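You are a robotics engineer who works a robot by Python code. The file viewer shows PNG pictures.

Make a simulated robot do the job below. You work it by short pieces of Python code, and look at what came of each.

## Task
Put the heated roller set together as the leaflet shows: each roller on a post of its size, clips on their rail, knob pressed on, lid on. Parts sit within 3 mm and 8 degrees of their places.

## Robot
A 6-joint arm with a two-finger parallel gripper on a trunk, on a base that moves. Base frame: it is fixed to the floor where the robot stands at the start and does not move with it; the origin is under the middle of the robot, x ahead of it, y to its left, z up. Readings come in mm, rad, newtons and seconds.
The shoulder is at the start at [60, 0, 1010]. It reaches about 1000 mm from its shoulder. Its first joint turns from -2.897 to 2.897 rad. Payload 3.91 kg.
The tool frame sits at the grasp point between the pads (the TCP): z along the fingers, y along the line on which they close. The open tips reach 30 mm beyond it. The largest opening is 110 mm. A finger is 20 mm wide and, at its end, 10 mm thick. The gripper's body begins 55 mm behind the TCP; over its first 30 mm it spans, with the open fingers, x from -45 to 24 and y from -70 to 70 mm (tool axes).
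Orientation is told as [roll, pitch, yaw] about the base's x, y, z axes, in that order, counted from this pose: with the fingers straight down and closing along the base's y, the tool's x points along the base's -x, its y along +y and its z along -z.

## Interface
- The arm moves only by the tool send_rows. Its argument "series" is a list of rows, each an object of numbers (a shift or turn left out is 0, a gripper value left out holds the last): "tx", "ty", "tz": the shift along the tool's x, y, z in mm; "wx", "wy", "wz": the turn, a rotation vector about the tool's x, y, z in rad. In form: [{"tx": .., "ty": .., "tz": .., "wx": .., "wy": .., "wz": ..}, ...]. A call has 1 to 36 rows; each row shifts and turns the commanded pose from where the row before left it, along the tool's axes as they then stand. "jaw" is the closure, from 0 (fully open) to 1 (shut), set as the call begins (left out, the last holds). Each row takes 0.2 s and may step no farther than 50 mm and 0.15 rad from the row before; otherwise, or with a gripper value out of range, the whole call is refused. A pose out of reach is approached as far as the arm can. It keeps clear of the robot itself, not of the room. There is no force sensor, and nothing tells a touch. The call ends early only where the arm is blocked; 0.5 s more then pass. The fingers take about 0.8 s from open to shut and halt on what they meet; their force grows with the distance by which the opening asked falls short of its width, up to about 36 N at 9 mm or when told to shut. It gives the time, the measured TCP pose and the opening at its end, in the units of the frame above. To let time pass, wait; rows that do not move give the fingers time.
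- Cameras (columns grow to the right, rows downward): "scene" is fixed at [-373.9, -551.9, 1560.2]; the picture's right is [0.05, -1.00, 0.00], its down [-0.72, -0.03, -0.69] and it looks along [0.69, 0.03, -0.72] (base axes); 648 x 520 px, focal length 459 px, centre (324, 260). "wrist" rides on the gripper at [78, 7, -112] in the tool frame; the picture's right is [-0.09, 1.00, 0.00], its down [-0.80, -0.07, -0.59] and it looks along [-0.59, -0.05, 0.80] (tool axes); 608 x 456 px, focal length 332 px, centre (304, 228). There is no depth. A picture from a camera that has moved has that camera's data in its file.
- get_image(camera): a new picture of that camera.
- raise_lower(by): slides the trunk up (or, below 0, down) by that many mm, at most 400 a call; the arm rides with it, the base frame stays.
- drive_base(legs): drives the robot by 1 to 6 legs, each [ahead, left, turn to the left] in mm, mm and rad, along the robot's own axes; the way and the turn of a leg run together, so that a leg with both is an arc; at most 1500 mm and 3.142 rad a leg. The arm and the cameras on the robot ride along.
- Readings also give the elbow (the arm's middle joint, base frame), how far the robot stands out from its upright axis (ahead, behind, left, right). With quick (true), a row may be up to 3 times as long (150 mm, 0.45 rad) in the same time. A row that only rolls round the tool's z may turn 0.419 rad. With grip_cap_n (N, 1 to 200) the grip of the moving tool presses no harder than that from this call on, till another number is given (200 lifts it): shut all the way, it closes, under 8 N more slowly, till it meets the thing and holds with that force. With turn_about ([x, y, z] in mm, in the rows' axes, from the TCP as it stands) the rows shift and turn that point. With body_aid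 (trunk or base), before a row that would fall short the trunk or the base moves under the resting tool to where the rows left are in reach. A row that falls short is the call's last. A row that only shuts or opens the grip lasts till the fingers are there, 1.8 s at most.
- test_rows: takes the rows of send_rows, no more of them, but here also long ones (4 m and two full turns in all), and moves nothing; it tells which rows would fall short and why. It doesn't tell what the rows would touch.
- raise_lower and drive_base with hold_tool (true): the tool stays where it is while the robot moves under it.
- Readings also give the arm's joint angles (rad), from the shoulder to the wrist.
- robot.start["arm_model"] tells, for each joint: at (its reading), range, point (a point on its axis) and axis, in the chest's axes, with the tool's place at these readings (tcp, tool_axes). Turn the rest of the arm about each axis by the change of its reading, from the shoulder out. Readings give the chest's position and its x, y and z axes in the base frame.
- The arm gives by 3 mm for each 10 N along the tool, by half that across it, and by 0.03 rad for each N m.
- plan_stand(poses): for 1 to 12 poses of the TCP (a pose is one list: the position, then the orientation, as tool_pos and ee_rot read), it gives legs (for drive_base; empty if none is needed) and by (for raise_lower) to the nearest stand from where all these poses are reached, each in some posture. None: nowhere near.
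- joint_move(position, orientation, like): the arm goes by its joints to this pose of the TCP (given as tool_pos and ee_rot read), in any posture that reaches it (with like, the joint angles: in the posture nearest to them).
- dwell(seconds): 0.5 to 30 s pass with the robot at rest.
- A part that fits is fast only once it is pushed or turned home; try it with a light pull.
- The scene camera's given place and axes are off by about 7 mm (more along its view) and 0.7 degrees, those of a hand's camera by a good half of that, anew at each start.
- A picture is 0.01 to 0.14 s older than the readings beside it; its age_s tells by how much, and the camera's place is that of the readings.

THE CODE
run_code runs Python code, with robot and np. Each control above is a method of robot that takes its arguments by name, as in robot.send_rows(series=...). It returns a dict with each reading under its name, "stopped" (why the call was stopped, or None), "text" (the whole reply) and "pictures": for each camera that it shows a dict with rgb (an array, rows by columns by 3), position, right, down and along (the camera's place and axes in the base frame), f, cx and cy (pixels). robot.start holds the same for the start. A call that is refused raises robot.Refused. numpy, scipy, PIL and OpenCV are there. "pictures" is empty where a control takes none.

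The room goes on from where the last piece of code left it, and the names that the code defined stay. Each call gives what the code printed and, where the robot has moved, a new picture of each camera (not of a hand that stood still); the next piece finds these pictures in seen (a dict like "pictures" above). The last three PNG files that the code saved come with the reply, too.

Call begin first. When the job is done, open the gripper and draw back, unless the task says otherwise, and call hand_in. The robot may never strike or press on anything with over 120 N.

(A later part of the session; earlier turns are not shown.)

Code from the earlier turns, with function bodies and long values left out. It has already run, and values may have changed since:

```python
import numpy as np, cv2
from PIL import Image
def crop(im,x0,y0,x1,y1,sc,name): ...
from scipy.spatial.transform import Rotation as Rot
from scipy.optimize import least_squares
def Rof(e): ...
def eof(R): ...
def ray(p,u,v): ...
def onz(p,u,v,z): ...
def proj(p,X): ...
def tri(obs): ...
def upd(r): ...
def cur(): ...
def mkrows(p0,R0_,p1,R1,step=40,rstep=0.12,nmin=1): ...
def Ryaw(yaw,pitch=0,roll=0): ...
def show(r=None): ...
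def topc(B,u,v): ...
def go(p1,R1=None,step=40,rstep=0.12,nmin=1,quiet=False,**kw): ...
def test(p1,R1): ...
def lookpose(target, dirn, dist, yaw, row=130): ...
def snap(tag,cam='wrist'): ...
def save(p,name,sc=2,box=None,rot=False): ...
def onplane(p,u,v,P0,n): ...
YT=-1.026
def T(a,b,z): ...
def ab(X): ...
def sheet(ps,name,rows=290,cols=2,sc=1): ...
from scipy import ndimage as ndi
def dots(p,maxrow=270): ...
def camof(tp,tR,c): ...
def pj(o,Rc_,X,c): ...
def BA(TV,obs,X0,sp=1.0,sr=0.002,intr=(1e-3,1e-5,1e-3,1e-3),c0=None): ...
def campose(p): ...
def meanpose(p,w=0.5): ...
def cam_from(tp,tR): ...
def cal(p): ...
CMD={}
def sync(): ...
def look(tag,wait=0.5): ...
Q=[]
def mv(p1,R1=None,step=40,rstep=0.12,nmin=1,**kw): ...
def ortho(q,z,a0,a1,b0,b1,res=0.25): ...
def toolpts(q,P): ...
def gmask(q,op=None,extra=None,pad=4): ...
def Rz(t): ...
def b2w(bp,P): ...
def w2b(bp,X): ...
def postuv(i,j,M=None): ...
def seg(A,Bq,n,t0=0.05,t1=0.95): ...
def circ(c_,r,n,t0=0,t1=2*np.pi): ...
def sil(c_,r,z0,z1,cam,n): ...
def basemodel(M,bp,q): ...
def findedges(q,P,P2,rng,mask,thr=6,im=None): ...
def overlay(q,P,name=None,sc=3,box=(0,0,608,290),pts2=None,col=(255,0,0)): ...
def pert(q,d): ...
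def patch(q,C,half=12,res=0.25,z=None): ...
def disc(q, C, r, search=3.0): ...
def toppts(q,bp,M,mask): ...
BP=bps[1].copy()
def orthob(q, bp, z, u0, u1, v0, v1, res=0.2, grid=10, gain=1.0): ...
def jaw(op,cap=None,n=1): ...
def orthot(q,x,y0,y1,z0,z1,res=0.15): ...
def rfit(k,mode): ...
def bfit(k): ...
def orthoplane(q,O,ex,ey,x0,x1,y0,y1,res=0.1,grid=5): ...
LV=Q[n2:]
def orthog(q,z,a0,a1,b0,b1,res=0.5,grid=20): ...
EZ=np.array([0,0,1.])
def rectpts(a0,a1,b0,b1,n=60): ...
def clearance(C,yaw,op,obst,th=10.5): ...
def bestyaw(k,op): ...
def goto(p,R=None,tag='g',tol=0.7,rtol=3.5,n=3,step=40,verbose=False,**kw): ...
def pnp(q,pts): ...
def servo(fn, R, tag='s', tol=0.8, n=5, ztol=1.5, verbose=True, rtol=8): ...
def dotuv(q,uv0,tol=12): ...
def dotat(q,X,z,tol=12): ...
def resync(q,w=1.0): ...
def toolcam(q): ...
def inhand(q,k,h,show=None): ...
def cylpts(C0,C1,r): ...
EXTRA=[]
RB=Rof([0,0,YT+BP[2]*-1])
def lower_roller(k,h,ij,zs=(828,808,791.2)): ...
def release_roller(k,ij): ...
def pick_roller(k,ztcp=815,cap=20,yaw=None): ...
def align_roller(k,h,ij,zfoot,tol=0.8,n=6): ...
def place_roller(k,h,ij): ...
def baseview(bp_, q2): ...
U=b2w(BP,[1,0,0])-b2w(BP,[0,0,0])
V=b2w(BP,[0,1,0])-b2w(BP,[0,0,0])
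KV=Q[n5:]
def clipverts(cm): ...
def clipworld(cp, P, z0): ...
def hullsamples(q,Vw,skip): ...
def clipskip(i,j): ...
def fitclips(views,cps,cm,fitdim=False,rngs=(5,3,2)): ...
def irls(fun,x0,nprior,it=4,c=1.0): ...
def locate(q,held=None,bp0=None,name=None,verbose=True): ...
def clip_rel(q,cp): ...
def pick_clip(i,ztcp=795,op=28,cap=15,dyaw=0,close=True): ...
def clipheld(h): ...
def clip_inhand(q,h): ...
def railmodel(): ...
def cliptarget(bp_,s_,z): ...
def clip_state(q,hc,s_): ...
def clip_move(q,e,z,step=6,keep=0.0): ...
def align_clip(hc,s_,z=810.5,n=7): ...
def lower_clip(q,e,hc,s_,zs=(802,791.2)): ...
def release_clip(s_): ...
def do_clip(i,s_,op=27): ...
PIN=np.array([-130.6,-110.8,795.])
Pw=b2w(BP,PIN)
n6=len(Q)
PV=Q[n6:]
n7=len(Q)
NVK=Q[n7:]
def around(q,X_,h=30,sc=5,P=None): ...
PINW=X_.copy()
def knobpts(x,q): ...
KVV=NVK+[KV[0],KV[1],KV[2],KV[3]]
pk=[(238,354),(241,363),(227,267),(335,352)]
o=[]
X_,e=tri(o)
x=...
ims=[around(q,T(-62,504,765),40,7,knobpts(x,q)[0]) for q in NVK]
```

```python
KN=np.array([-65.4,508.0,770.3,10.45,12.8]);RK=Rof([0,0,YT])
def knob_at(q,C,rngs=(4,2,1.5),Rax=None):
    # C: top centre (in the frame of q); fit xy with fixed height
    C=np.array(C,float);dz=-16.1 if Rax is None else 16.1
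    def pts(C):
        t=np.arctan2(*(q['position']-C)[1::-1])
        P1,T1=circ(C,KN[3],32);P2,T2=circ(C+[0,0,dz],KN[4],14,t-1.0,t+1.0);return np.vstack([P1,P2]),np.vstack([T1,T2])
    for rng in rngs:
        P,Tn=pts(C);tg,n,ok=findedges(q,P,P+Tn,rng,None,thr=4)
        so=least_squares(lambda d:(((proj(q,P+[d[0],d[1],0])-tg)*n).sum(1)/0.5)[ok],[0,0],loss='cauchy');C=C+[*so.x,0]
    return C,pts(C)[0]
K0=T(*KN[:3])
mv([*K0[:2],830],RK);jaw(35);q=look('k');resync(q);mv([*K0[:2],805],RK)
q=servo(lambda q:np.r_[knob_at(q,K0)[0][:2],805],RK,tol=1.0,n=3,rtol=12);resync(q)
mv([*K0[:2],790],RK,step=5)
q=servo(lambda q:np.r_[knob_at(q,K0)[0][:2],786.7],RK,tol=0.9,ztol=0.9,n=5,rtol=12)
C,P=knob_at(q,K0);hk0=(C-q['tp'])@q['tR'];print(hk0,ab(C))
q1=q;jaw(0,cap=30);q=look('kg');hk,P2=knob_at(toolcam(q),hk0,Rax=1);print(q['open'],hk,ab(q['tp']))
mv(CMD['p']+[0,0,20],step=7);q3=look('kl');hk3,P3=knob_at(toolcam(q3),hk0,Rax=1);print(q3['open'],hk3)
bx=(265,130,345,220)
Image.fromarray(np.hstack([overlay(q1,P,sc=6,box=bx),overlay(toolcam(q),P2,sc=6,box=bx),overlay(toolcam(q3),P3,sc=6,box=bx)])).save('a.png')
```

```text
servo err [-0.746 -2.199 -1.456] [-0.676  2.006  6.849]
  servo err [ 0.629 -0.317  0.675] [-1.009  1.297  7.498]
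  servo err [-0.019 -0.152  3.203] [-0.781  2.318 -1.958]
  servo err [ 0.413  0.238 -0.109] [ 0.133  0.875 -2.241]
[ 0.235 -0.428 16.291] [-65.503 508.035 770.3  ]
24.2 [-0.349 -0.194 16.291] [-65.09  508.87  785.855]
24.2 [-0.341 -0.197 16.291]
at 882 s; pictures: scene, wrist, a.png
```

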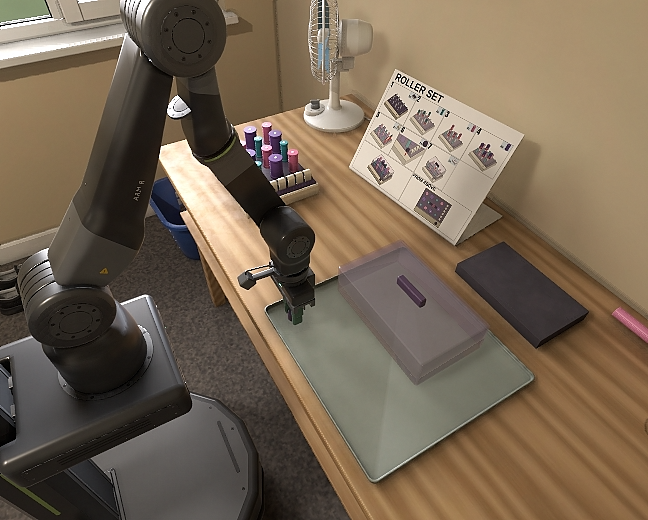

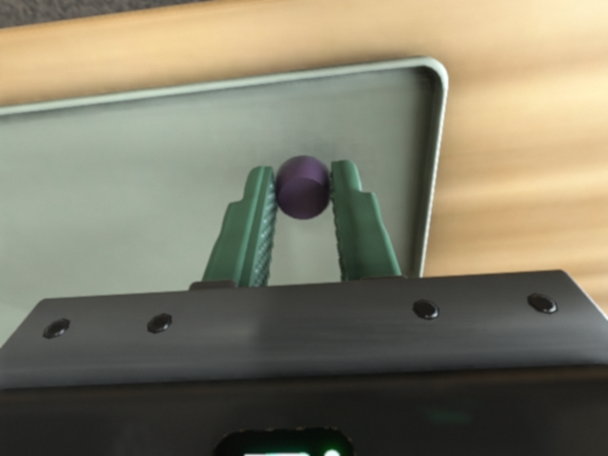

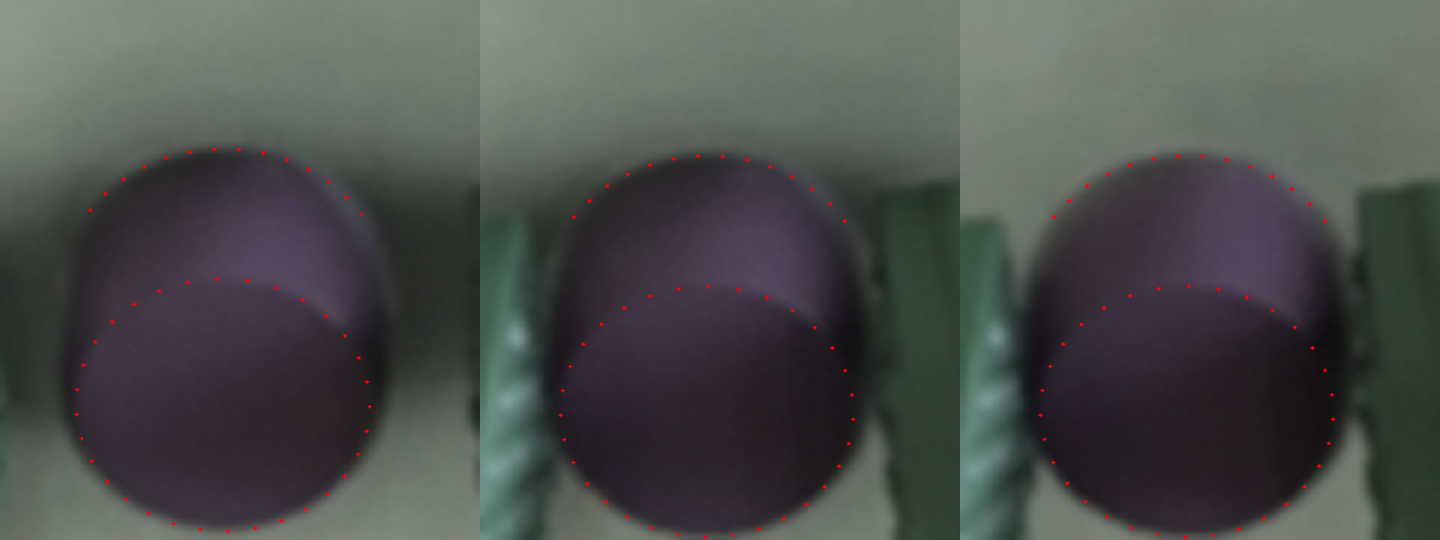

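```python
hk,_=knob_at(toolcam(q3),[hk0[0],hk0[1],15.95],Rax=1);hk[1]=0.0;HKB=hk+[0,0,16.5];print(hk,HKB)
ZW=785.6
def strip(q,O,res=0.25,held=None,box=(-42,150,-28,34)):
    Uu,Vv=np.meshgrid(np.arange(box[0],box[1],res),np.arange(box[3],box[2],-res))
    P=np.array([O[0],O[1],ZW])+Uu[...,None]*U+Vv[...,None]*V;uv=proj(q,P)-0.5
    g=np.log(q['rgb'].astype('f').mean(2)+8)
    im=cv2.remap(g,uv[...,0].astype('f'),uv[...,1].astype('f'),cv2.INTER_CUBIC)
    m=gmask(q,extra=None if held is None else [toolpts(q,held)],pad=4);m[:3]=1;m[:,:3]=1;m[:,-3:]=1
    ok=cv2.remap((~m).astype('f'),uv[...,0].astype('f'),uv[...,1].astype('f'),cv2.INTER_LINEAR)>0.99
    ok&=(np.hypot(Uu,Vv)>14)&(Vv<22)&(Vv>-14)&(Uu>-28)
    hp=ndi.gaussian_filter(im,1.5)-ndi.gaussian_filter(im,6)
    return hp,ndi.binary_erosion(ok,iterations=6)
REF=[]
for q,u,v in o if False else []: pass
pk=[(226,213),(231,210),None,None,None,(229,192)]
for q,p_ in zip(PV,pk):
    if p_ is None: continue
    c_=proj(q,Pw).astype(int);O=onz(q,c_[0]-20+p_[0]/10,c_[1]-20+p_[1]/10,795.6);REF.append(strip(q,O))
def findpin(q,held=None,rng=14):
    im,ok=strip(q,PINW,held=held);out=[]
    for ri,rk in REF:
        def cc(a,b): 
            from scipy.signal import fftconvolve
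            c_=fftconvolve(a,b[::-1,::-1],'same');cy,cx=np.array(c_.shape)//2;return c_[cy-rng:cy+rng+1,cx-rng:cx+rng+1]
        a=im*ok;b=ri*rk;sc=cc(a,b)/np.sqrt(cc(a*a,rk*1.)*cc(ok*1.,b*b)+1e-12)
        k=np.unravel_index(sc.argmax(),sc.shape)
        if min(k)==0 or max(k)==2*rng: continue
        sub=lambda y0,y1,y2:0.5*(y0-y2)/(y0-2*y1+y2)
        dy=k[0]-rng+sub(*sc[k[0]-1:k[0]+2,k[1]]);dx=k[1]-rng+sub(*sc[k[0],k[1]-1:k[1]+2])
        out.append((dx*0.25,-dy*0.25,sc.max()))
    return np.array(out)
for q in (PV[0],PV[1],PV[5]): print(findpin(q),w2b(BP,PINW))
KH=cylpts(hk,HKB,13.5)
mv([*CMD['p'][:2],900]);P=PINW-RB@[HKB[0],HKB[1],0]
mv([*P[:2],900],RB);mv([*P[:2],862],RB);q=look('kp');print(findpin(q,KH),w2b(BP,toolpts(q,HKB))-w2b(BP,PINW))
im,ok=strip(q,PINW,held=KH);Image.fromarray(np.vstack([np.clip(128+600*a*b,0,255).astype(np.uint8) for a,b in REF+[(im,ok)]])).save('a.png')
```

```text
[-0.163  0.    15.95 ] [-0.163  0.    32.45 ]
[[-0.4    0.382  0.983]
 [-0.468  0.26   0.972]
 [-0.29   0.35   0.956]] [-129.29  -110.774  795.567]
[[ 0.022  0.336  0.965]
 [-0.009  0.217  0.999]
 [ 0.18   0.3    0.959]] [-129.29  -110.774  795.567]
[[-0.025 -0.615  0.953]
 [-0.106 -0.731  0.958]
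 [ 0.085 -0.665  0.987]] [-129.29  -110.774  795.567]
[[ 0.086 -0.344  0.956]
 [-0.024 -0.473  0.961]
 [ 0.189 -0.378  0.951]] [ 0.831  0.476 34.078]
at 888 s; pictures: scene, wrist, a.png
```

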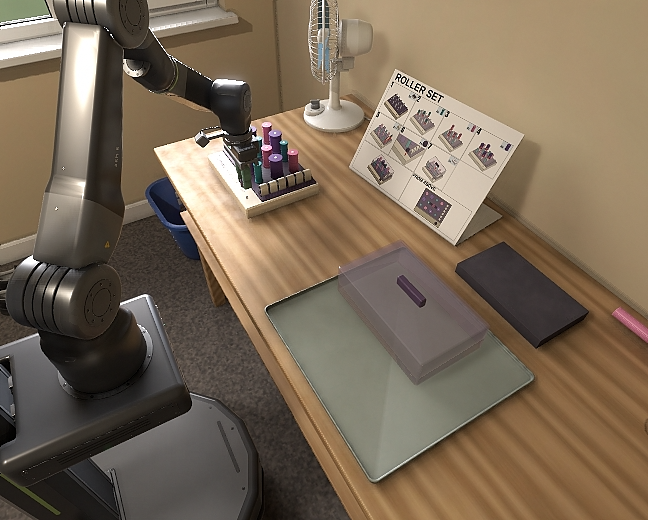

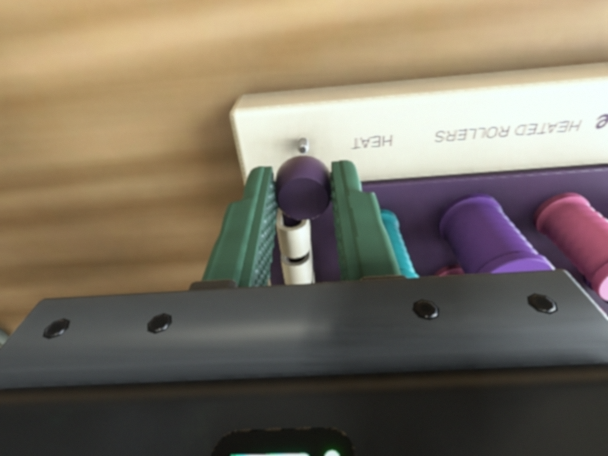

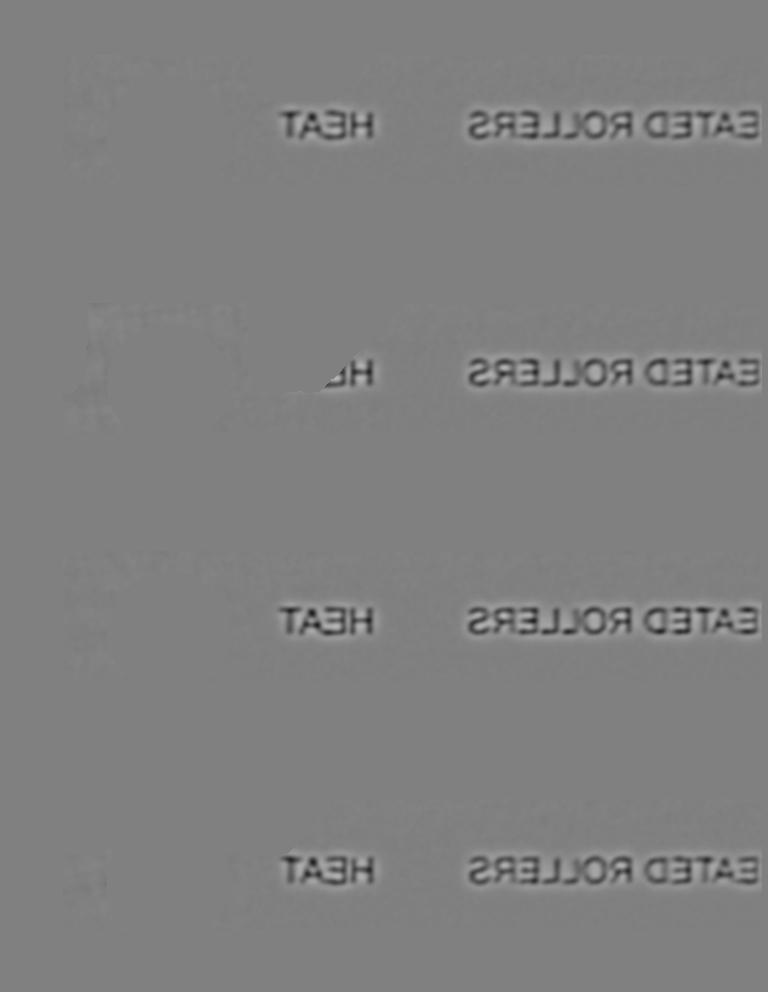

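```python
def knob_state(q):
    f=findpin(q,KH);assert len(f) and f[:,2].max()>0.75,f
    d=f[:,:2].mean(0);pin=PINW+d[0]*U+d[1]*V
    h,_=knob_at(toolcam(q),hk,Rax=1)
    e=w2b(BP,toolpts(q,HKB))-w2b(BP,pin);e[2]=toolpts(q,HKB)[2]
    return e,d,h-hk
def knob_move(q,e,z,step=3):
    d=-(e[0]*U+e[1]*V);d[2]=z-e[2];resync(q);mv(q['tp']+d,RB,step=step)
e,d,dh=knob_state(q);knob_move(q,e,803,step=10)
for i in range(9):
    q=look('ka');e,d,dh=knob_state(q);print('err',e,'pin',d,'slip',dh,'rot',q['err'][3:])
    if np.hypot(*e[:2])<0.45 and abs(e[2]-798)<1.2: break
    knob_move(q,e,798)
```

```text
err [ -1.159  -0.762 803.522] pin [-0.145  0.275] slip [-0.047 -0.077  0.   ] rot [-2.062 -0.953 -1.967]
err [  0.414  -0.205 797.808] pin [0.106 0.627] slip [-0.08  -0.071  0.   ] rot [-1.216 -1.513 -1.862]
err [  0.439  -0.158 797.806] pin [0.054 0.619] slip [-0.077 -0.071  0.   ] rot [-1.194 -1.483 -1.904]
err [  0.388   0.164 797.807] pin [0.023 0.605] slip [-0.036 -0.125  0.   ] rot [-1.201 -1.51  -1.924]
at 892 s; pictures: scene, wrist
```

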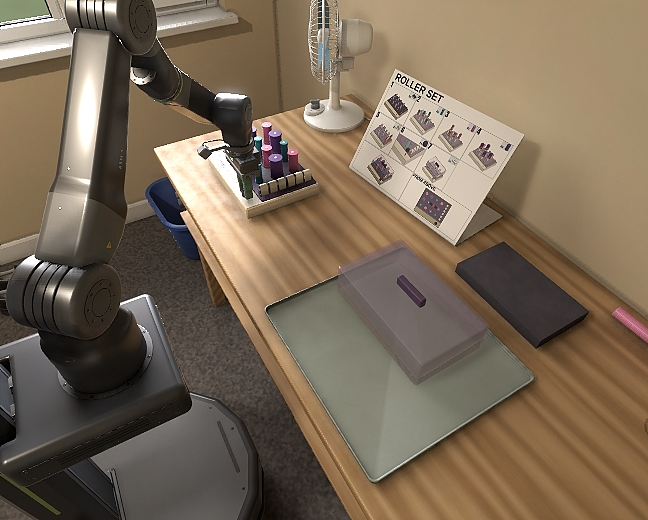

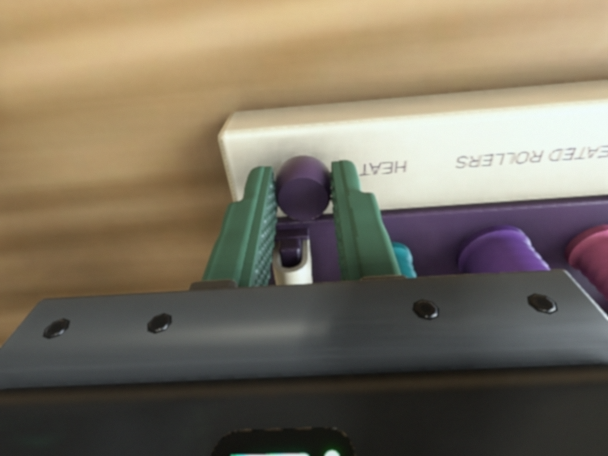

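```python
def kstep(dz,step=1.5):
    mv(CMD['p']+[0,0,dz],step=step);q=look('kd');e,d,dh=knob_state(q)
    print('cmd z %.1f'%(CMD['p'][2]-32.45),'err',e,'pin',d,'slip',dh,'open',q['open'],'rot',q['err'][3:]);return q,e
q,e=kstep(-3);q,e=kstep(-3)
```

```text
cmd z 795.0 err [  0.214   0.504 795.368] pin [-0.621 -0.049] slip [-0.104 -0.065  0.   ] open 24.4 rot [-1.985 -1.325 -1.76 ]
cmd z 792.0 err [  0.484   0.201 792.109] pin [-0.052 -0.661] slip [-0.044 -0.076  0.   ] open 24.4 rot [-1.839 -1.828 -1.952]
at 895 s; pictures: scene, wrist
```

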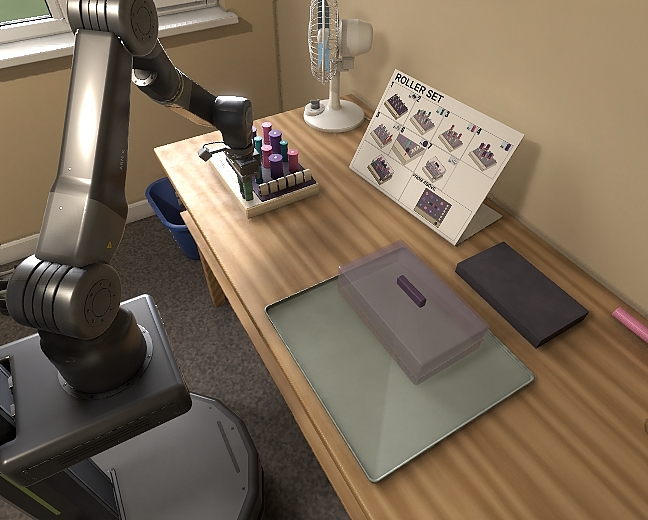

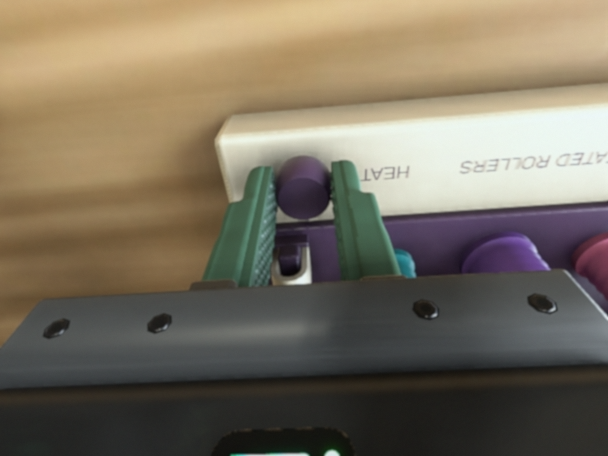

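```python
for i in range(4):
    q,e=kstep(-2.5)
    if e[2]-(CMD['p'][2]-32.45)>3: break
```

```text
cmd z 789.5 err [ -0.277   0.209 789.907] pin [0.266 0.514] slip [-0.055 -0.081  0.   ] open 24.4 rot [-1.86  -1.044 -1.716]
cmd z 787.0 err [ -0.521   0.102 788.893] pin [0.832 0.469] slip [-0.044 -0.08   0.   ] open 24.4 rot [-1.018 -0.256 -1.737]
cmd z 784.5 err [  0.13    0.144 785.932] pin [-0.045  0.026] slip [-0.047 -0.079  0.   ] open 24.4 rot [-0.89  -1.351 -1.115]
cmd z 782.0 err [  0.055   0.141 785.926] pin [0.037 0.128] slip [-0.013 -0.095  0.   ] open 24.4 rot [-4.045 -1.064  0.179]
at 899 s; pictures: scene, wrist
```

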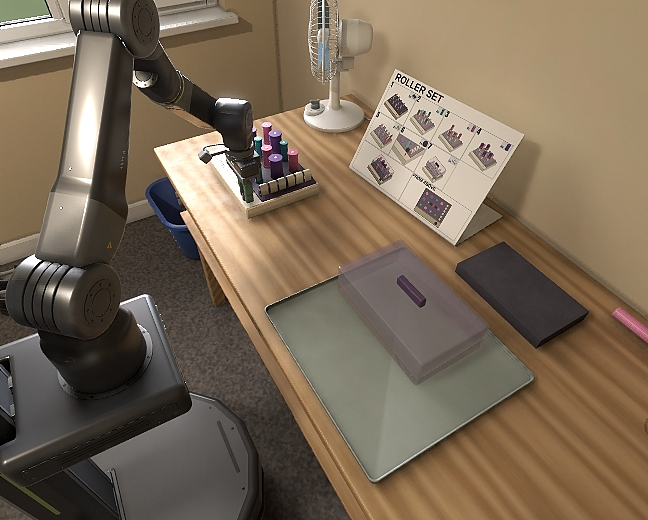

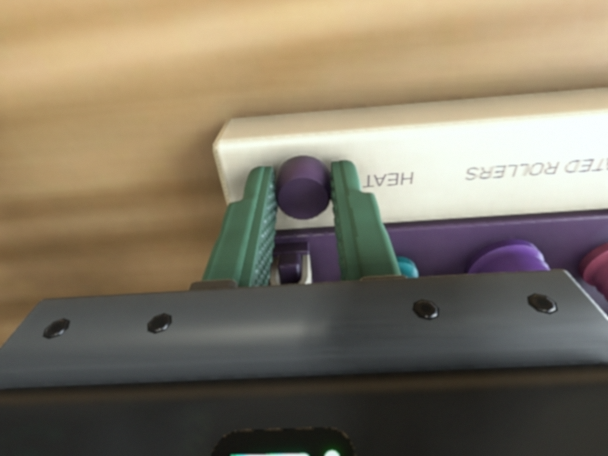

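```python
q,e=kstep(-2);q,e=kstep(-2)
q,e=kstep(7.5,step=2)
jaw(32);q=look('kr');KW=toolpts(q,hk)
C0,_=knob_at(q,KW);print('released, knob top',w2b(BP,C0),(C0-q['tp'])@q['tR'])
r=jaw(0,cap=2,n=1);upd(robot.dwell(seconds=2.0));q=look('kr');print('light grip',q['open']);qa=q
ha,_=knob_at(toolcam(q),hk,Rax=1)
mv(CMD['p']+[0,0,4],step=1);q=look('kr');print(q['open'],'hand rose',q['tp'][2]-qa['tp'][2])
hb,_=knob_at(toolcam(q),hk+[1,0,0],Rax=1);print('apparent shift in the hand',hb-ha,'expected if it stayed',(q['tp'][2]-qa['tp'][2])*0.58)
print(findpin(q,KH))
Image.fromarray(np.hstack([overlay(x,None,sc=5,box=(205,100,425,240)) for x in (qa,)]+[overlay(q,None,sc=5,box=(205,100,425,240))])).save('a.png')
```

```text
cmd z 780.0 err [ -0.071  -0.002 786.114] pin [0.935 1.469] slip [-0.003 -0.082  0.   ] open 24.4 rot [-5.698  0.864 -0.397]
cmd z 778.0 err [  0.009   0.116 785.967] pin [0.097 0.452] slip [-0.004 -0.092  0.   ] open 24.4 rot [-7.483  3.032 -0.403]
cmd z 785.5 err [  0.065   0.07  786.1  ] pin [-0.056  0.371] slip [ 0.027 -0.068  0.   ] open 24.3 rot [-4.982  3.807 -1.717]
released, knob top [-128.319 -111.706  803.02 ] [ 0.258  1.032 15.951]
light grip 25.5
25.5 hand rose 2.9006340175950527
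apparent shift in the hand [1.899 0.138 0.   ] expected if it stayed 1.6823677302051305
[[-0.374 -0.186  0.857]
 [-0.388 -0.341  0.858]
 [-0.238 -0.241  0.858]]
at 910 s; pictures: scene, wrist
```

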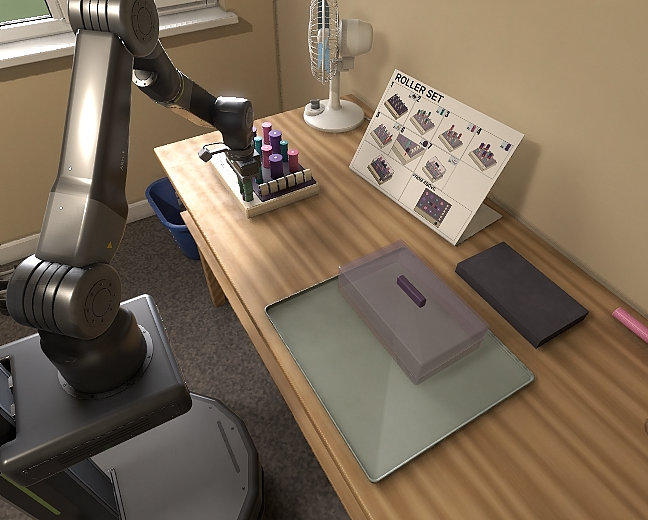

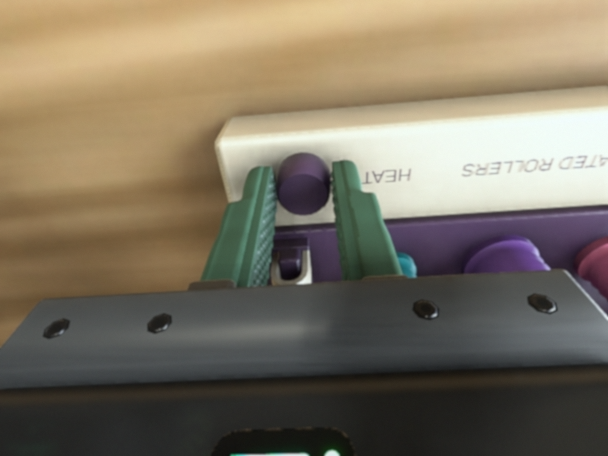

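```python
jaw(45,cap=200);mv(CMD['p']+[0,0,70],step=12);jaw(110)
EXTRA.append(cylpts([-129.3,-110.8,785],[-129.3,-110.8,803],14))
mv(T(250,560,900),Rof([0,0,YT]))
mv(T(250,600,870),Rof([0,-0.5,YT+1.57]));qs1=look('side')
mv(T(250,690,870));qs2=look('side')
mv(T(250,660,950),Rof([0,0,YT+0.3]))
Image.fromarray(np.vstack([overlay(x,None,sc=3,box=(100,80,520,290))[::-1,::-1] for x in (qs1,qs2)])).save('a.png')
n8=len(Q)
RL=Rof([0,0,YT-np.pi/2])
for a,b,z,y in ((-165,727,950,0),(-165,727,905,0),(-165,727,920,1.57),(-230,727,930,-1.57),(-165,727,920,-1.57),(-100,727,1000,-1.57)):
    mv(T(a,b,z),Rof([0,0,YT+y]));look('lh')
LH=Q[n8:];sheet(LH,'b.png')
```

```text
at 941 s; pictures: scene, wrist, a.png, b.png
```

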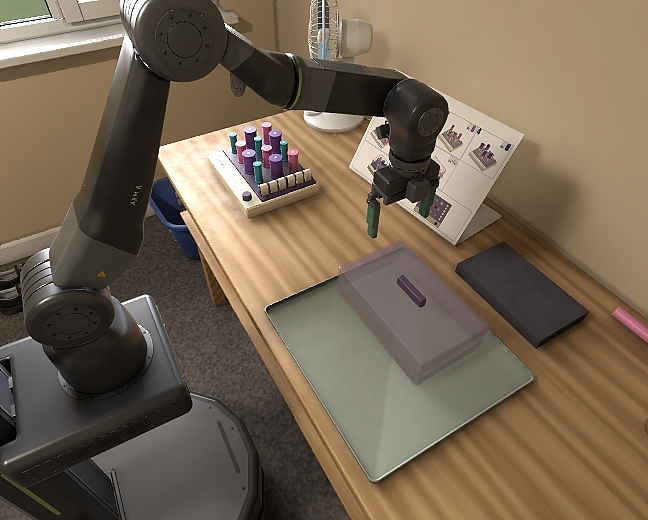

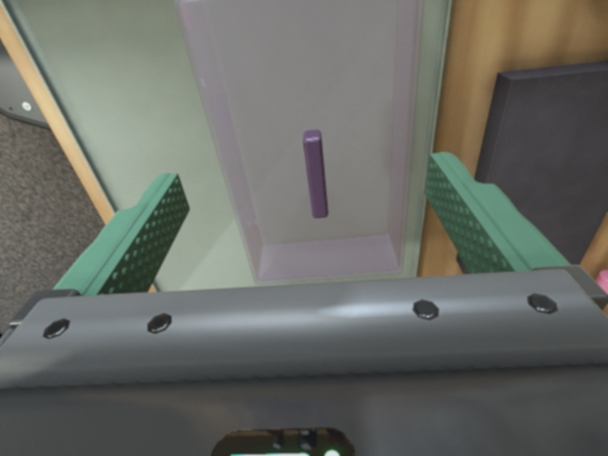

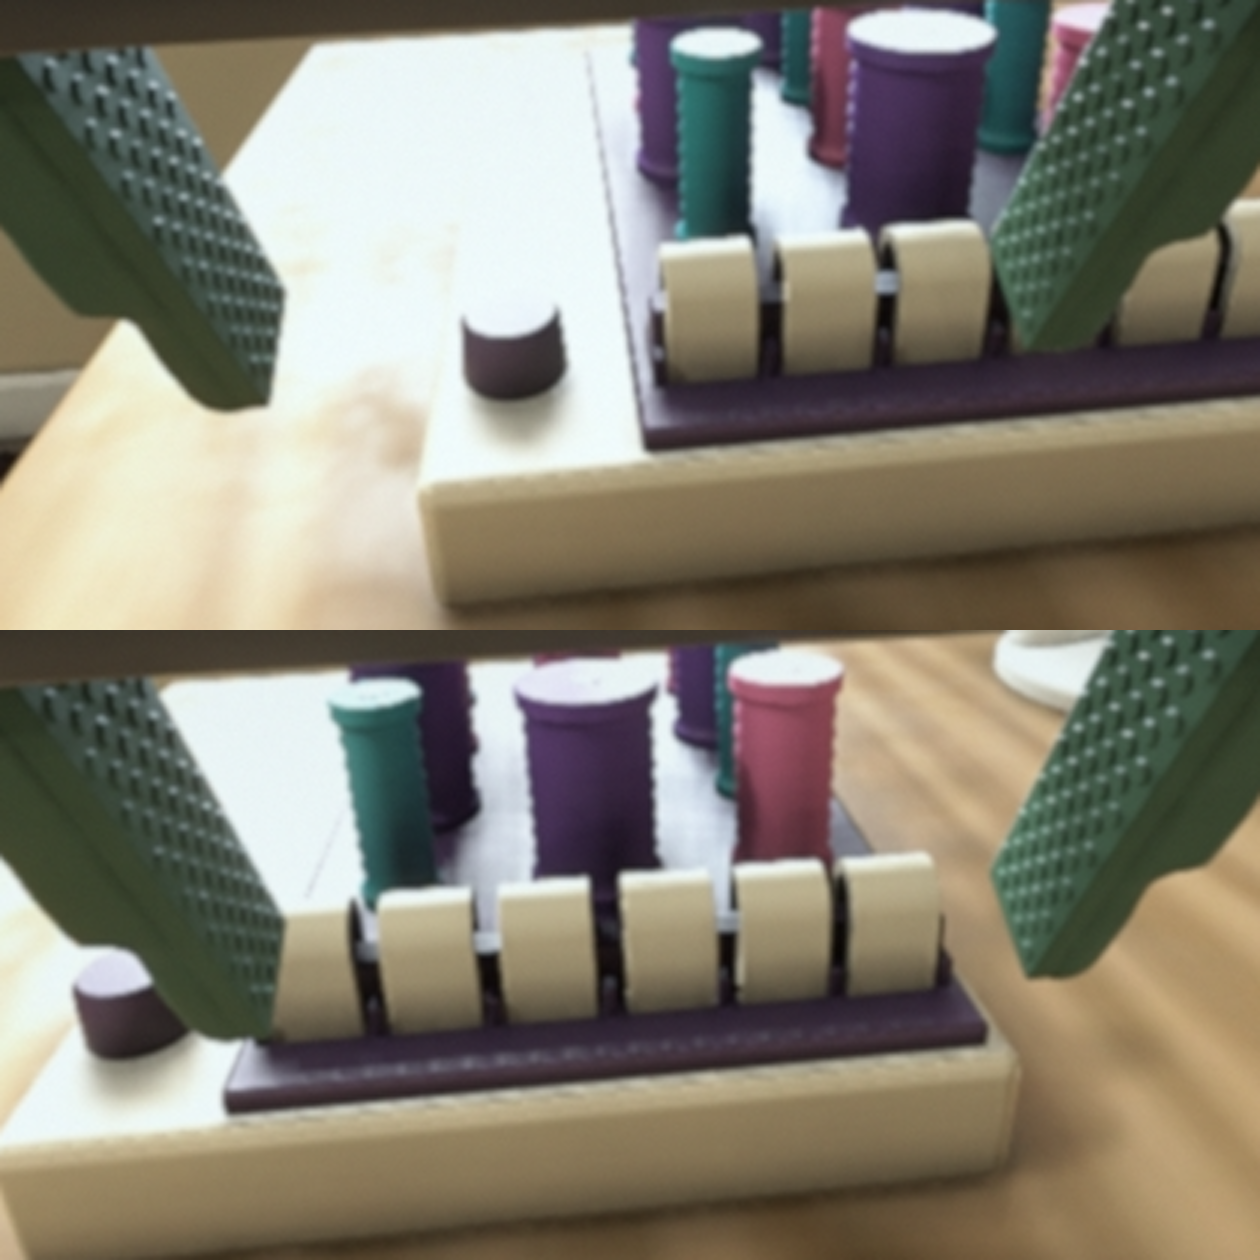

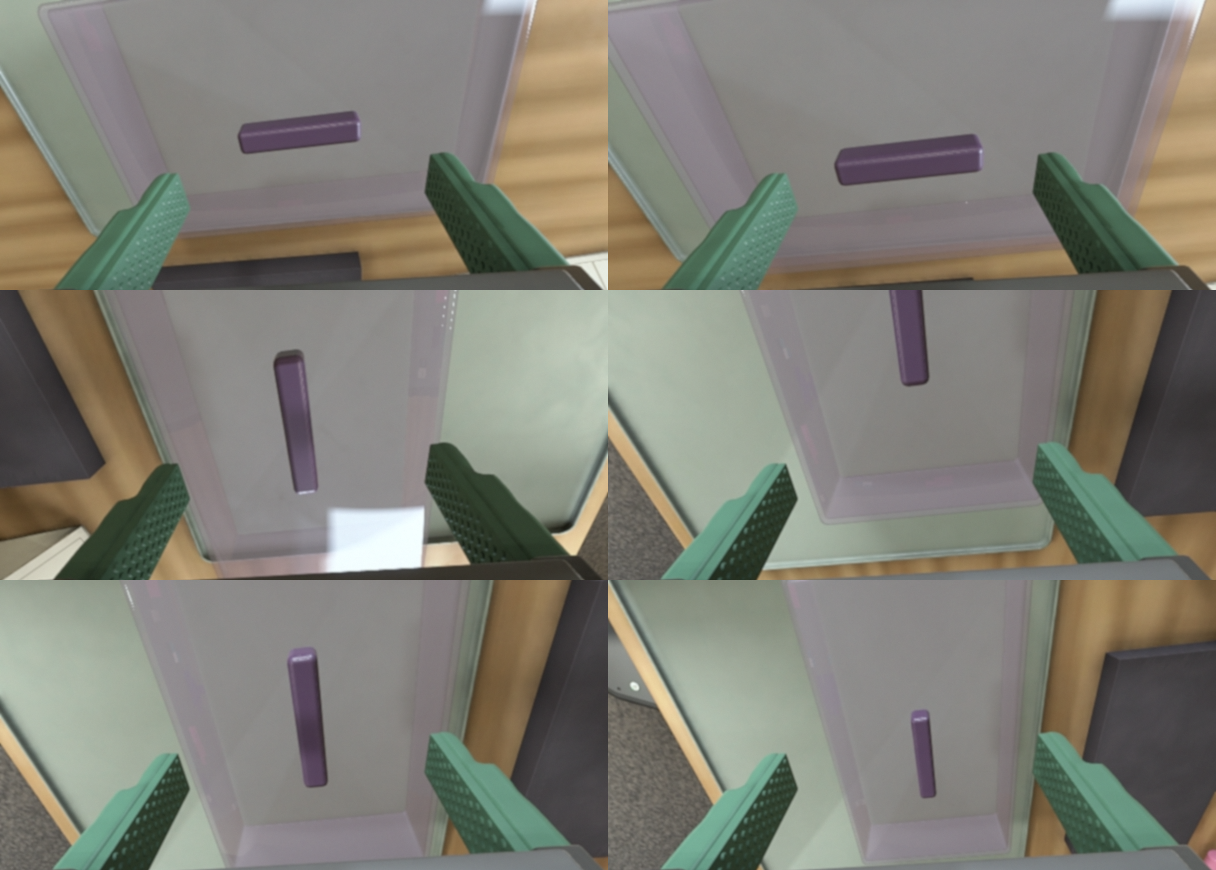

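```python
def lineedge(q,A,Bq,rng,mask,nseg=6,minlen=14):
    # averaged profile across segments of a 3D line; returns (t, target uv, normal, strength)
    out=[];im=q['rgb'].astype('f');ts=np.linspace(0.06,0.94,nseg+1)
    for t0,t1 in zip(ts[:-1],ts[1:]):
        t=np.linspace(t0,t1,40);P=A+(Bq-A)*t[:,None]
        if ((P-q['position'])@q['along']).min()<30: continue
        uv=proj(q,P);d=uv[-1]-uv[0];n=np.array([-d[1],d[0]])/np.linalg.norm(d)
        ok=(uv[:,0]>rng+3)&(uv[:,0]<605-rng)&(uv[:,1]>3+rng)&(uv[:,1]<450)
        ui=np.clip(uv.astype(int),0,[607,455]);ok&=~mask[ui[:,1],ui[:,0]]
        if ok.sum()<5 or np.linalg.norm(uv[ok][-1]-uv[ok][0])<minlen: continue
        ss=np.arange(-rng-1,rng+1.01,0.25);g=(uv[ok][:,None]+n*ss[None,:,None]-0.5).astype('f')
        prof=cv2.remap(im,g[...,0],g[...,1],cv2.INTER_CUBIC).mean(0)
        dp_=ndi.gaussian_filter1d(prof,2,axis=0,order=1)*4
        gr=np.abs((dp_[:,0]+dp_[:,2])/2-dp_[:,1])*3+0.15*np.linalg.norm(dp_,axis=1)
        gr=gr[3:-3];s2=ss[3:-3];k=gr.argmax()
        if k in(0,len(gr)-1): continue
        off=s2[k]+0.25*0.5*(gr[k-1]-gr[k+1])/(gr[k-1]-2*gr[k]+gr[k+1])
        tm=t[ok].mean();out.append((tm,proj(q,A+(Bq-A)*tm)+n*off,n,gr[k]))
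    return out
LM=dict(X=143.,Y=87.5,H=73.,xi=140.,yi=85.,hx=40.,hy=7.5,hh=16.)
def lidlines(L):
    out=[]
    for nm,X_,Y_,z in(('top',L['X'],L['Y'],L['H']),('bot',L['xi'],L['yi'],0)):
        c_=[(-X_,-Y_),(X_,-Y_),(X_,Y_),(-X_,Y_)]
        for i in range(4): out.append((nm,i,np.array([*c_[i],z]),np.array([*c_[(i+1)%4],z])))
    return out
def handleverts(L): return np.array([[sx*L['hx'],sy*L['hy'],L['H']+z] for z in(0,L['hh']) for sx in(-1,1) for sy in(-1,1)])
def lidw(lp,P): return b2w(lp,P)+[0,0,753.7]
lp=np.array([-165.5,727.5,-0.03]);LVV=LH+LV;lk=list(LM);lmask=[gmask(q) for q in LVV]
for rng in (6,4,3,2):
    D=[];DH=[]
    for q,m in zip(LVV,lmask):
        cam=w2b(lp,q['position'])
        for k,(nm,i,A,Bq) in enumerate(lidlines(LM)):
            if [-cam[1]-LM['Y'],cam[0]-LM['X'],cam[1]-LM['Y'],-cam[0]-LM['X']][i]>-30: continue
            for t,tg,n,g in lineedge(q,lidw(lp,A),lidw(lp,Bq),rng,m): D.append((q,k,t,tg,n))
        Vw=lidw(lp,handleverts(LM));i,j,t=hullsamples(q,Vw,lambda i,j:False);P=Vw[i]*(1-t)+Vw[j]*t
        tg,n,ok=findedges(q,P,P+(Vw[j]-Vw[i])*0.02,rng,m,thr=8);DH.append((q,i[ok],j[ok],t[ok],tg[ok],n[ok]))
    def res(x,parts=False):
        L=dict(zip(lk,x[3:]));ll=lidlines(L);o1=[(proj(q,lidw(x[:3],ll[k][2]+(ll[k][3]-ll[k][2])*t))-tg)@n/0.7 for q,k,t,tg,n in D]
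        Vw=lidw(x[:3],handleverts(L));o2=np.concatenate([((proj(q,Vw[i]*(1-t)+Vw[j]*t)-tg)*n).sum(1)/2 for q,i,j,t,tg,n in DH])
        if parts: return np.array(o1)*0.7,o2*2
        return np.r_[o1,o2]
    so=least_squares(res,np.r_[lp,[LM[k] for k in lk]],loss='cauchy',x_scale='jac');lp=so.x[:3];LM=dict(zip(lk,map(float,so.x[3:])))
    e1,e2=res(so.x,True);print(lp,{k:round(v,1) for k,v in LM.items()},np.median(np.abs(e1)),np.median(np.abs(e2)))
kk=np.array([d[1] for d in D]);print([(k,(kk==k).sum(),np.median(e1[kk==k]).round(2)) for k in range(8)])
def lidpts(L): return np.vstack([seg(A,Bq,14,0,1)[0] for nm,i,A,Bq in lidlines(L)]+[handleverts(L)])
Image.fromarray(np.vstack([overlay(q,lidw(lp,lidpts(LM)),sc=2) for q in (LH[0],LH[4])])).save('a.png')
```

```text
[-166.886  728.922   -0.037] {'X': 142.4, 'Y': 86.2, 'H': 76.3, 'xi': 141.9, 'yi': 85.2, 'hx': 39.1, 'hy': 7.5, 'hh': 17.5} 0.5548844603614688 0.6199875485207398
[-166.937  728.885   -0.038] {'X': 142.2, 'Y': 86.1, 'H': 76.7, 'xi': 141.9, 'yi': 85.2, 'hx': 38.8, 'hy': 7.4, 'hh': 18.9} 0.53537548649287 0.692217060290069
[-166.972  728.866   -0.038] {'X': 142.2, 'Y': 86.2, 'H': 76.7, 'xi': 141.9, 'yi': 85.2, 'hx': 38.6, 'hy': 7.4, 'hh': 19.1} 0.5330790534692564 0.6982499645921317
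[-166.95   728.827   -0.038] {'X': 142.2, 'Y': 86.2, 'H': 76.7, 'xi': 141.9, 'yi': 85.2, 'hx': 38.5, 'hy': 7.3, 'hh': 19.3} 0.5457590575229025 0.6826609449392271
[(0, np.int64(29), np.float64(0.64)), (1, np.int64(18), np.float64(0.45)), (2, np.int64(53), np.float64(-0.25)), (3, np.int64(32), np.float64(-0.21)), (4, np.int64(29), np.float64(0.1)), (5, np.int64(28), np.float64(0.1)), (6, np.int64(54), np.float64(-0.03)), (7, np.int64(51), np.float64(-0.13))]
at 941 s; pictures: a.png
```

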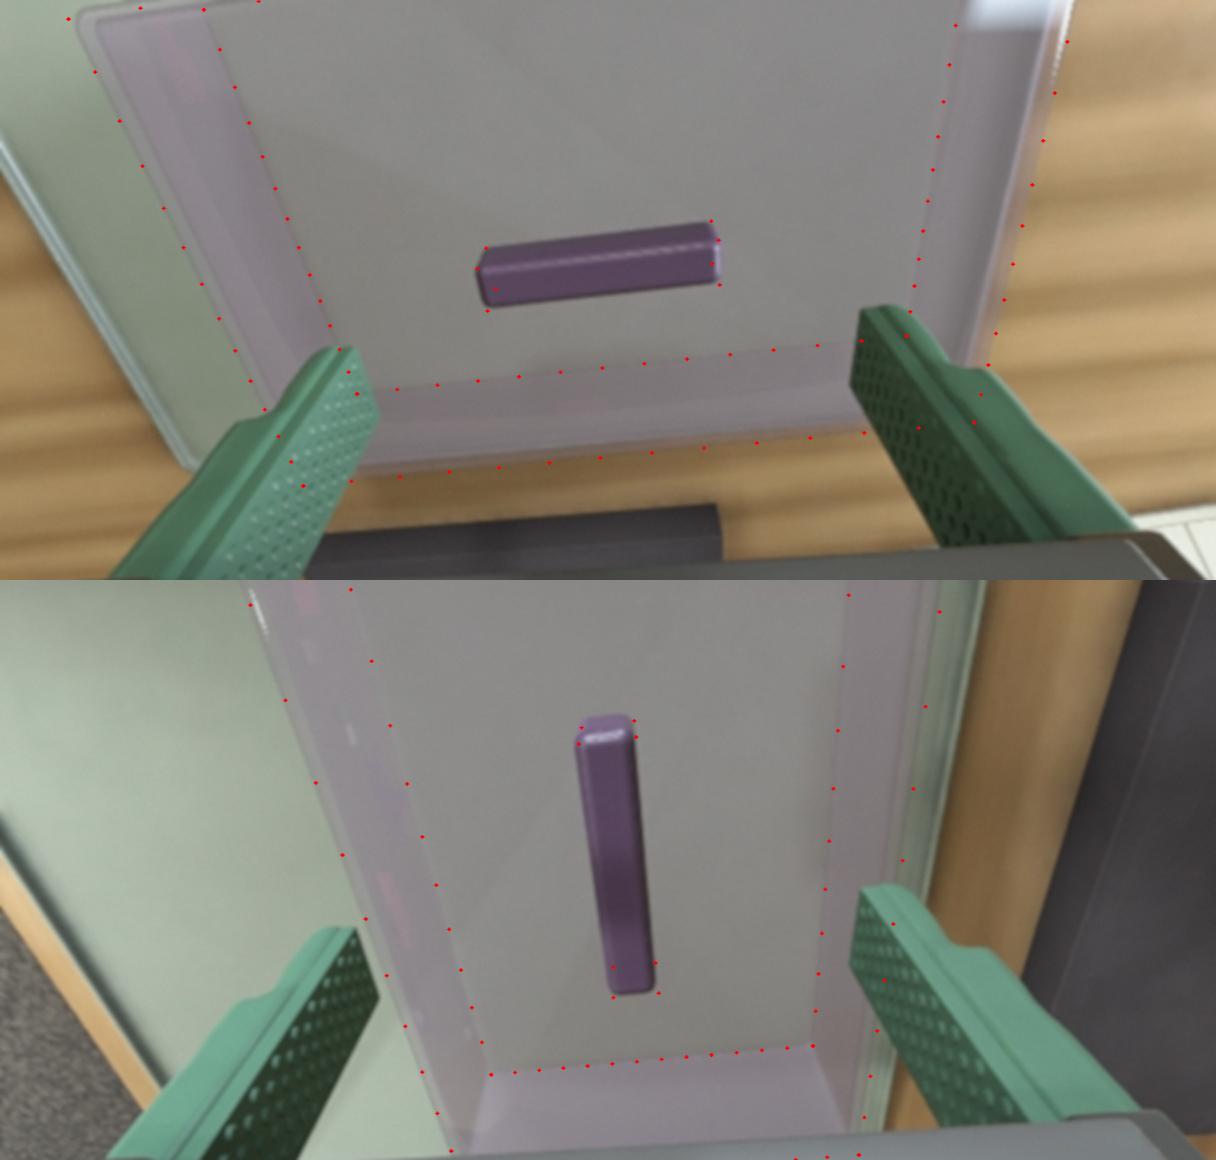

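```python
LP=lp.copy();RLid=Rof([0,0,YT-np.pi/2-LP[2]]);LC0=lidw(LP,np.zeros(3))
def lidfit(q,x0,free,rngs=(3,2),prior=None,mask=None):
    # lid pose in tool frame: x0=[tx,ty,tz,rx,ry,rz]; bottom edges + handle outline
    t=toolcam(q);m=gmask(t,pad=3) if mask is None else mask;x=np.array(x0,float);ll=lidlines(LM)
    def W(x,P): return x[:3]+(np.asarray(P)*[1,1,-1])@Rot.from_rotvec(x[3:]).as_matrix().T
    sg=np.array([3,3,0.5,0.01,0.01,0.02]) if prior is None else np.array(prior)
    for rng in rngs:
        D=[]
        for k in (4,6,7):
            for tt,tg,n,g in lineedge(t,W(x,ll[k][2]),W(x,ll[k][3]),rng,m,nseg=12,minlen=10): D.append((k,tt,tg,n))
        Vw=W(x,handleverts(LM));i,j,tt=hullsamples(t,Vw,lambda i,j:False);P=Vw[i]*(1-tt)+Vw[j]*tt
        tg2,n2,ok=findedges(t,P,P+(Vw[j]-Vw[i])*0.02,rng,m,thr=8)
        def res(y):
            o1=[(proj(t,W(y,ll[k][2]+(ll[k][3]-ll[k][2])*t_))-tg)@n/0.3 for k,t_,tg,n in D]
            Vy=W(y,handleverts(LM));o2=(((proj(t,Vy[i]*(1-tt)+Vy[j]*tt)-tg2)*n2).sum(1)/2.5)[ok]
            return np.r_[o1,o2,(y-x0)/sg]
        x=irls(res,x,6,c=1.5)
    e=res(x)[:len(D)]*0.3
    return x,[(k,sum(d[0]==k for d in D)) for k in(4,6,7)],np.median(np.abs(e)),W
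def lid_in_tool(q):
    c_=(LC0-q['tp'])@q['tR'];Rw=np.stack([b2w(LP,[1,0,0])-b2w(LP,[0,0,0]),b2w(LP,[0,1,0])-b2w(LP,[0,0,0]),-EZ],1)
    return np.r_[c_,Rot.from_matrix(q['tR'].T@Rw).as_rotvec()]
mv([*LC0[:2],910],RLid,jaw=1-30/110);q=look('l');resync(q)
mv([*LC0[:2],885],RLid,step=15)
q=servo(lambda q:np.r_[LC0[:2],885],RLid,tol=1.0,n=3,rtol=7);x0=lid_in_tool(q);print(x0,lidfit(q,x0,None,prior=[2,2,0.5,0.001,0.001,0.01])[:3])
resync(q);mv([*LC0[:2],868],RLid,step=6)
q=servo(lambda q:np.r_[LC0[:2],864],RLid,tol=0.8,ztol=1.0,n=4,rtol=8);x0=lid_in_tool(q);xl,a_,b_,W=lidfit(q,x0,None,prior=[2,2,0.5,0.001,0.001,0.01]);print(x0,xl,a_,b_)
overlay(toolcam(q),W(xl,lidpts(LM)),'a.png',2)
```

```text
servo err [-0.749  1.338  0.71 ] [-1.288 -0.767  5.732]
  servo err [ 0.589 -1.818 -1.065] [-0.468 -1.055  5.284]
  servo err [-1.595  1.336 -0.473] [ 0.327 -2.499 -1.739]
[  1.968  -1.222 130.823  -0.      0.002  -0.002] (array([  1.377,  -0.362, 131.099,   0.   ,   0.002,  -0.001]), [(4, 7), (6, 8), (7, 5)], np.float64(0.20964190469607508))
  servo err [ 0.436 -0.844  6.136] [-0.023 -1.449 -3.37 ]
  servo err [-0.508  0.197 -1.193] [-0.794 -1.717 -3.542]
  servo err [-0.466  0.226 -1.143] [-0.819 -1.718 -3.542]
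  servo err [ 1.138 -0.587  0.384] [-0.138 -0.289 -2.858]
[ -1.126   0.532 110.684   0.      0.     -0.003] [ -0.879   0.893 110.475   0.001   0.      0.   ] [(4, 7), (6, 8), (7, 0)] 0.14318171137658173
at 950 s; pictures: scene, wrist, a.png
```

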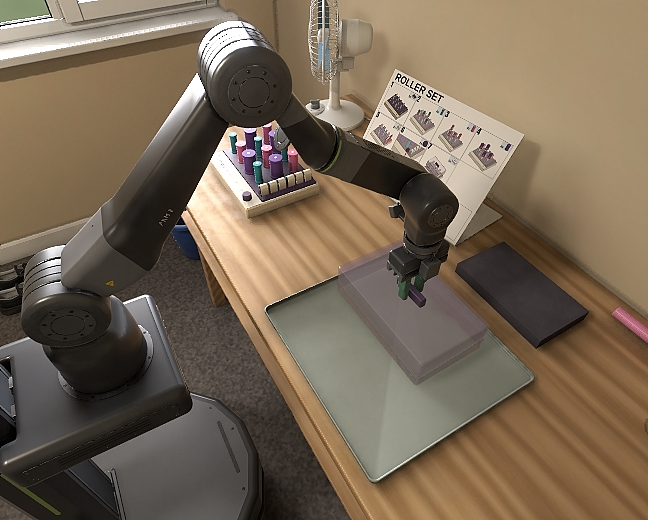

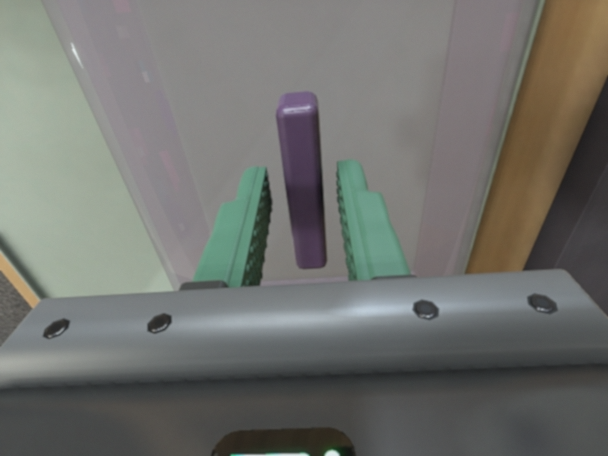

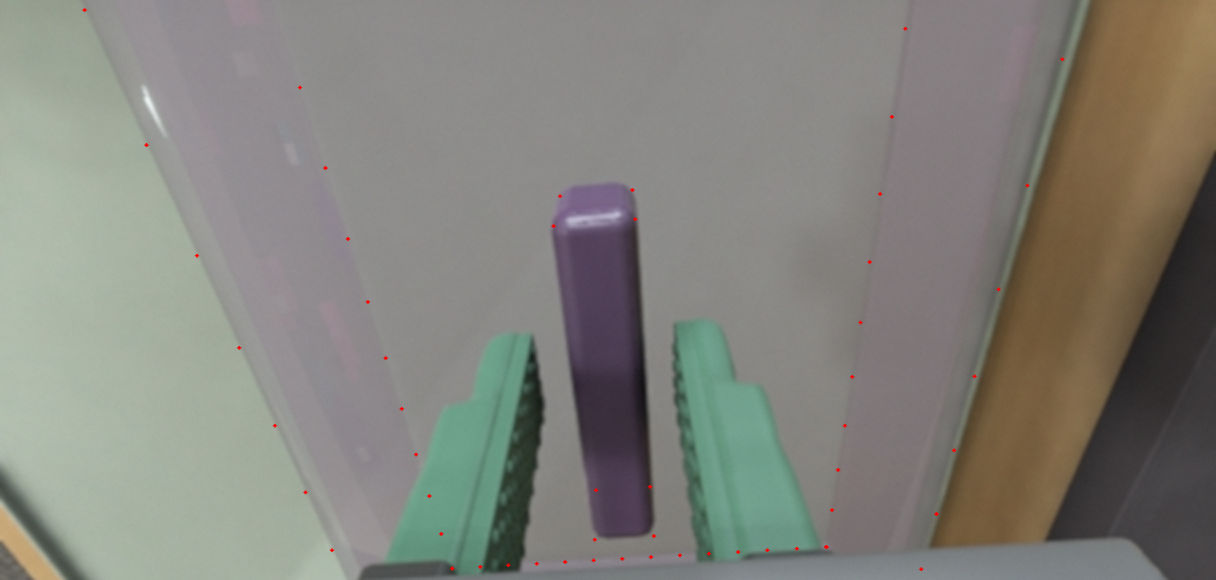

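```python
qref=q;xref=xl.copy()
jaw(0,cap=200);q=look('lg');print(q['open']);qg=q
print(lidfit(q,xref,None)[:3])
mv(CMD['p']+[0,0,25],step=5);q=look('ll',1.0);xh,a_,b_,W=lidfit(q,xref,None,prior=[3,3,1.5,0.01,0.01,0.02]);print(q['open'],xh,xh[3:]*1000,a_,b_,q['err'])
q2=look('ll',3.0);xh2=lidfit(q2,xh,None,prior=[3,3,1.5,0.01,0.01,0.02])[0];print(xh2,xh2[3:]*1000)
bx=(255,80,355,290)
Image.fromarray(np.hstack([overlay(toolcam(x),W(y,lidpts(LM)),sc=4,box=bx) for x,y in ((qref,xref),(qg,xh),(q2,xh2))])).save('a.png')
```

```text
15.6
(array([ -0.782,   0.115, 110.832,   0.   ,  -0.001,   0.001]), [(4, 8), (6, 9), (7, 0)], np.float64(0.16034691952574795))
15.6 [ -1.2     0.149 111.036  -0.      0.001  -0.   ] [-0.112  1.288 -0.5  ] [(4, 8), (6, 9), (7, 0)] 0.08887428999135337 [ 1.285 -0.41   0.177 -0.473  0.044 -1.881]
[ -1.214   0.17  110.989  -0.      0.001   0.   ] [-0.47   1.039  0.296]
at 957 s; pictures: scene, wrist, a.png
```

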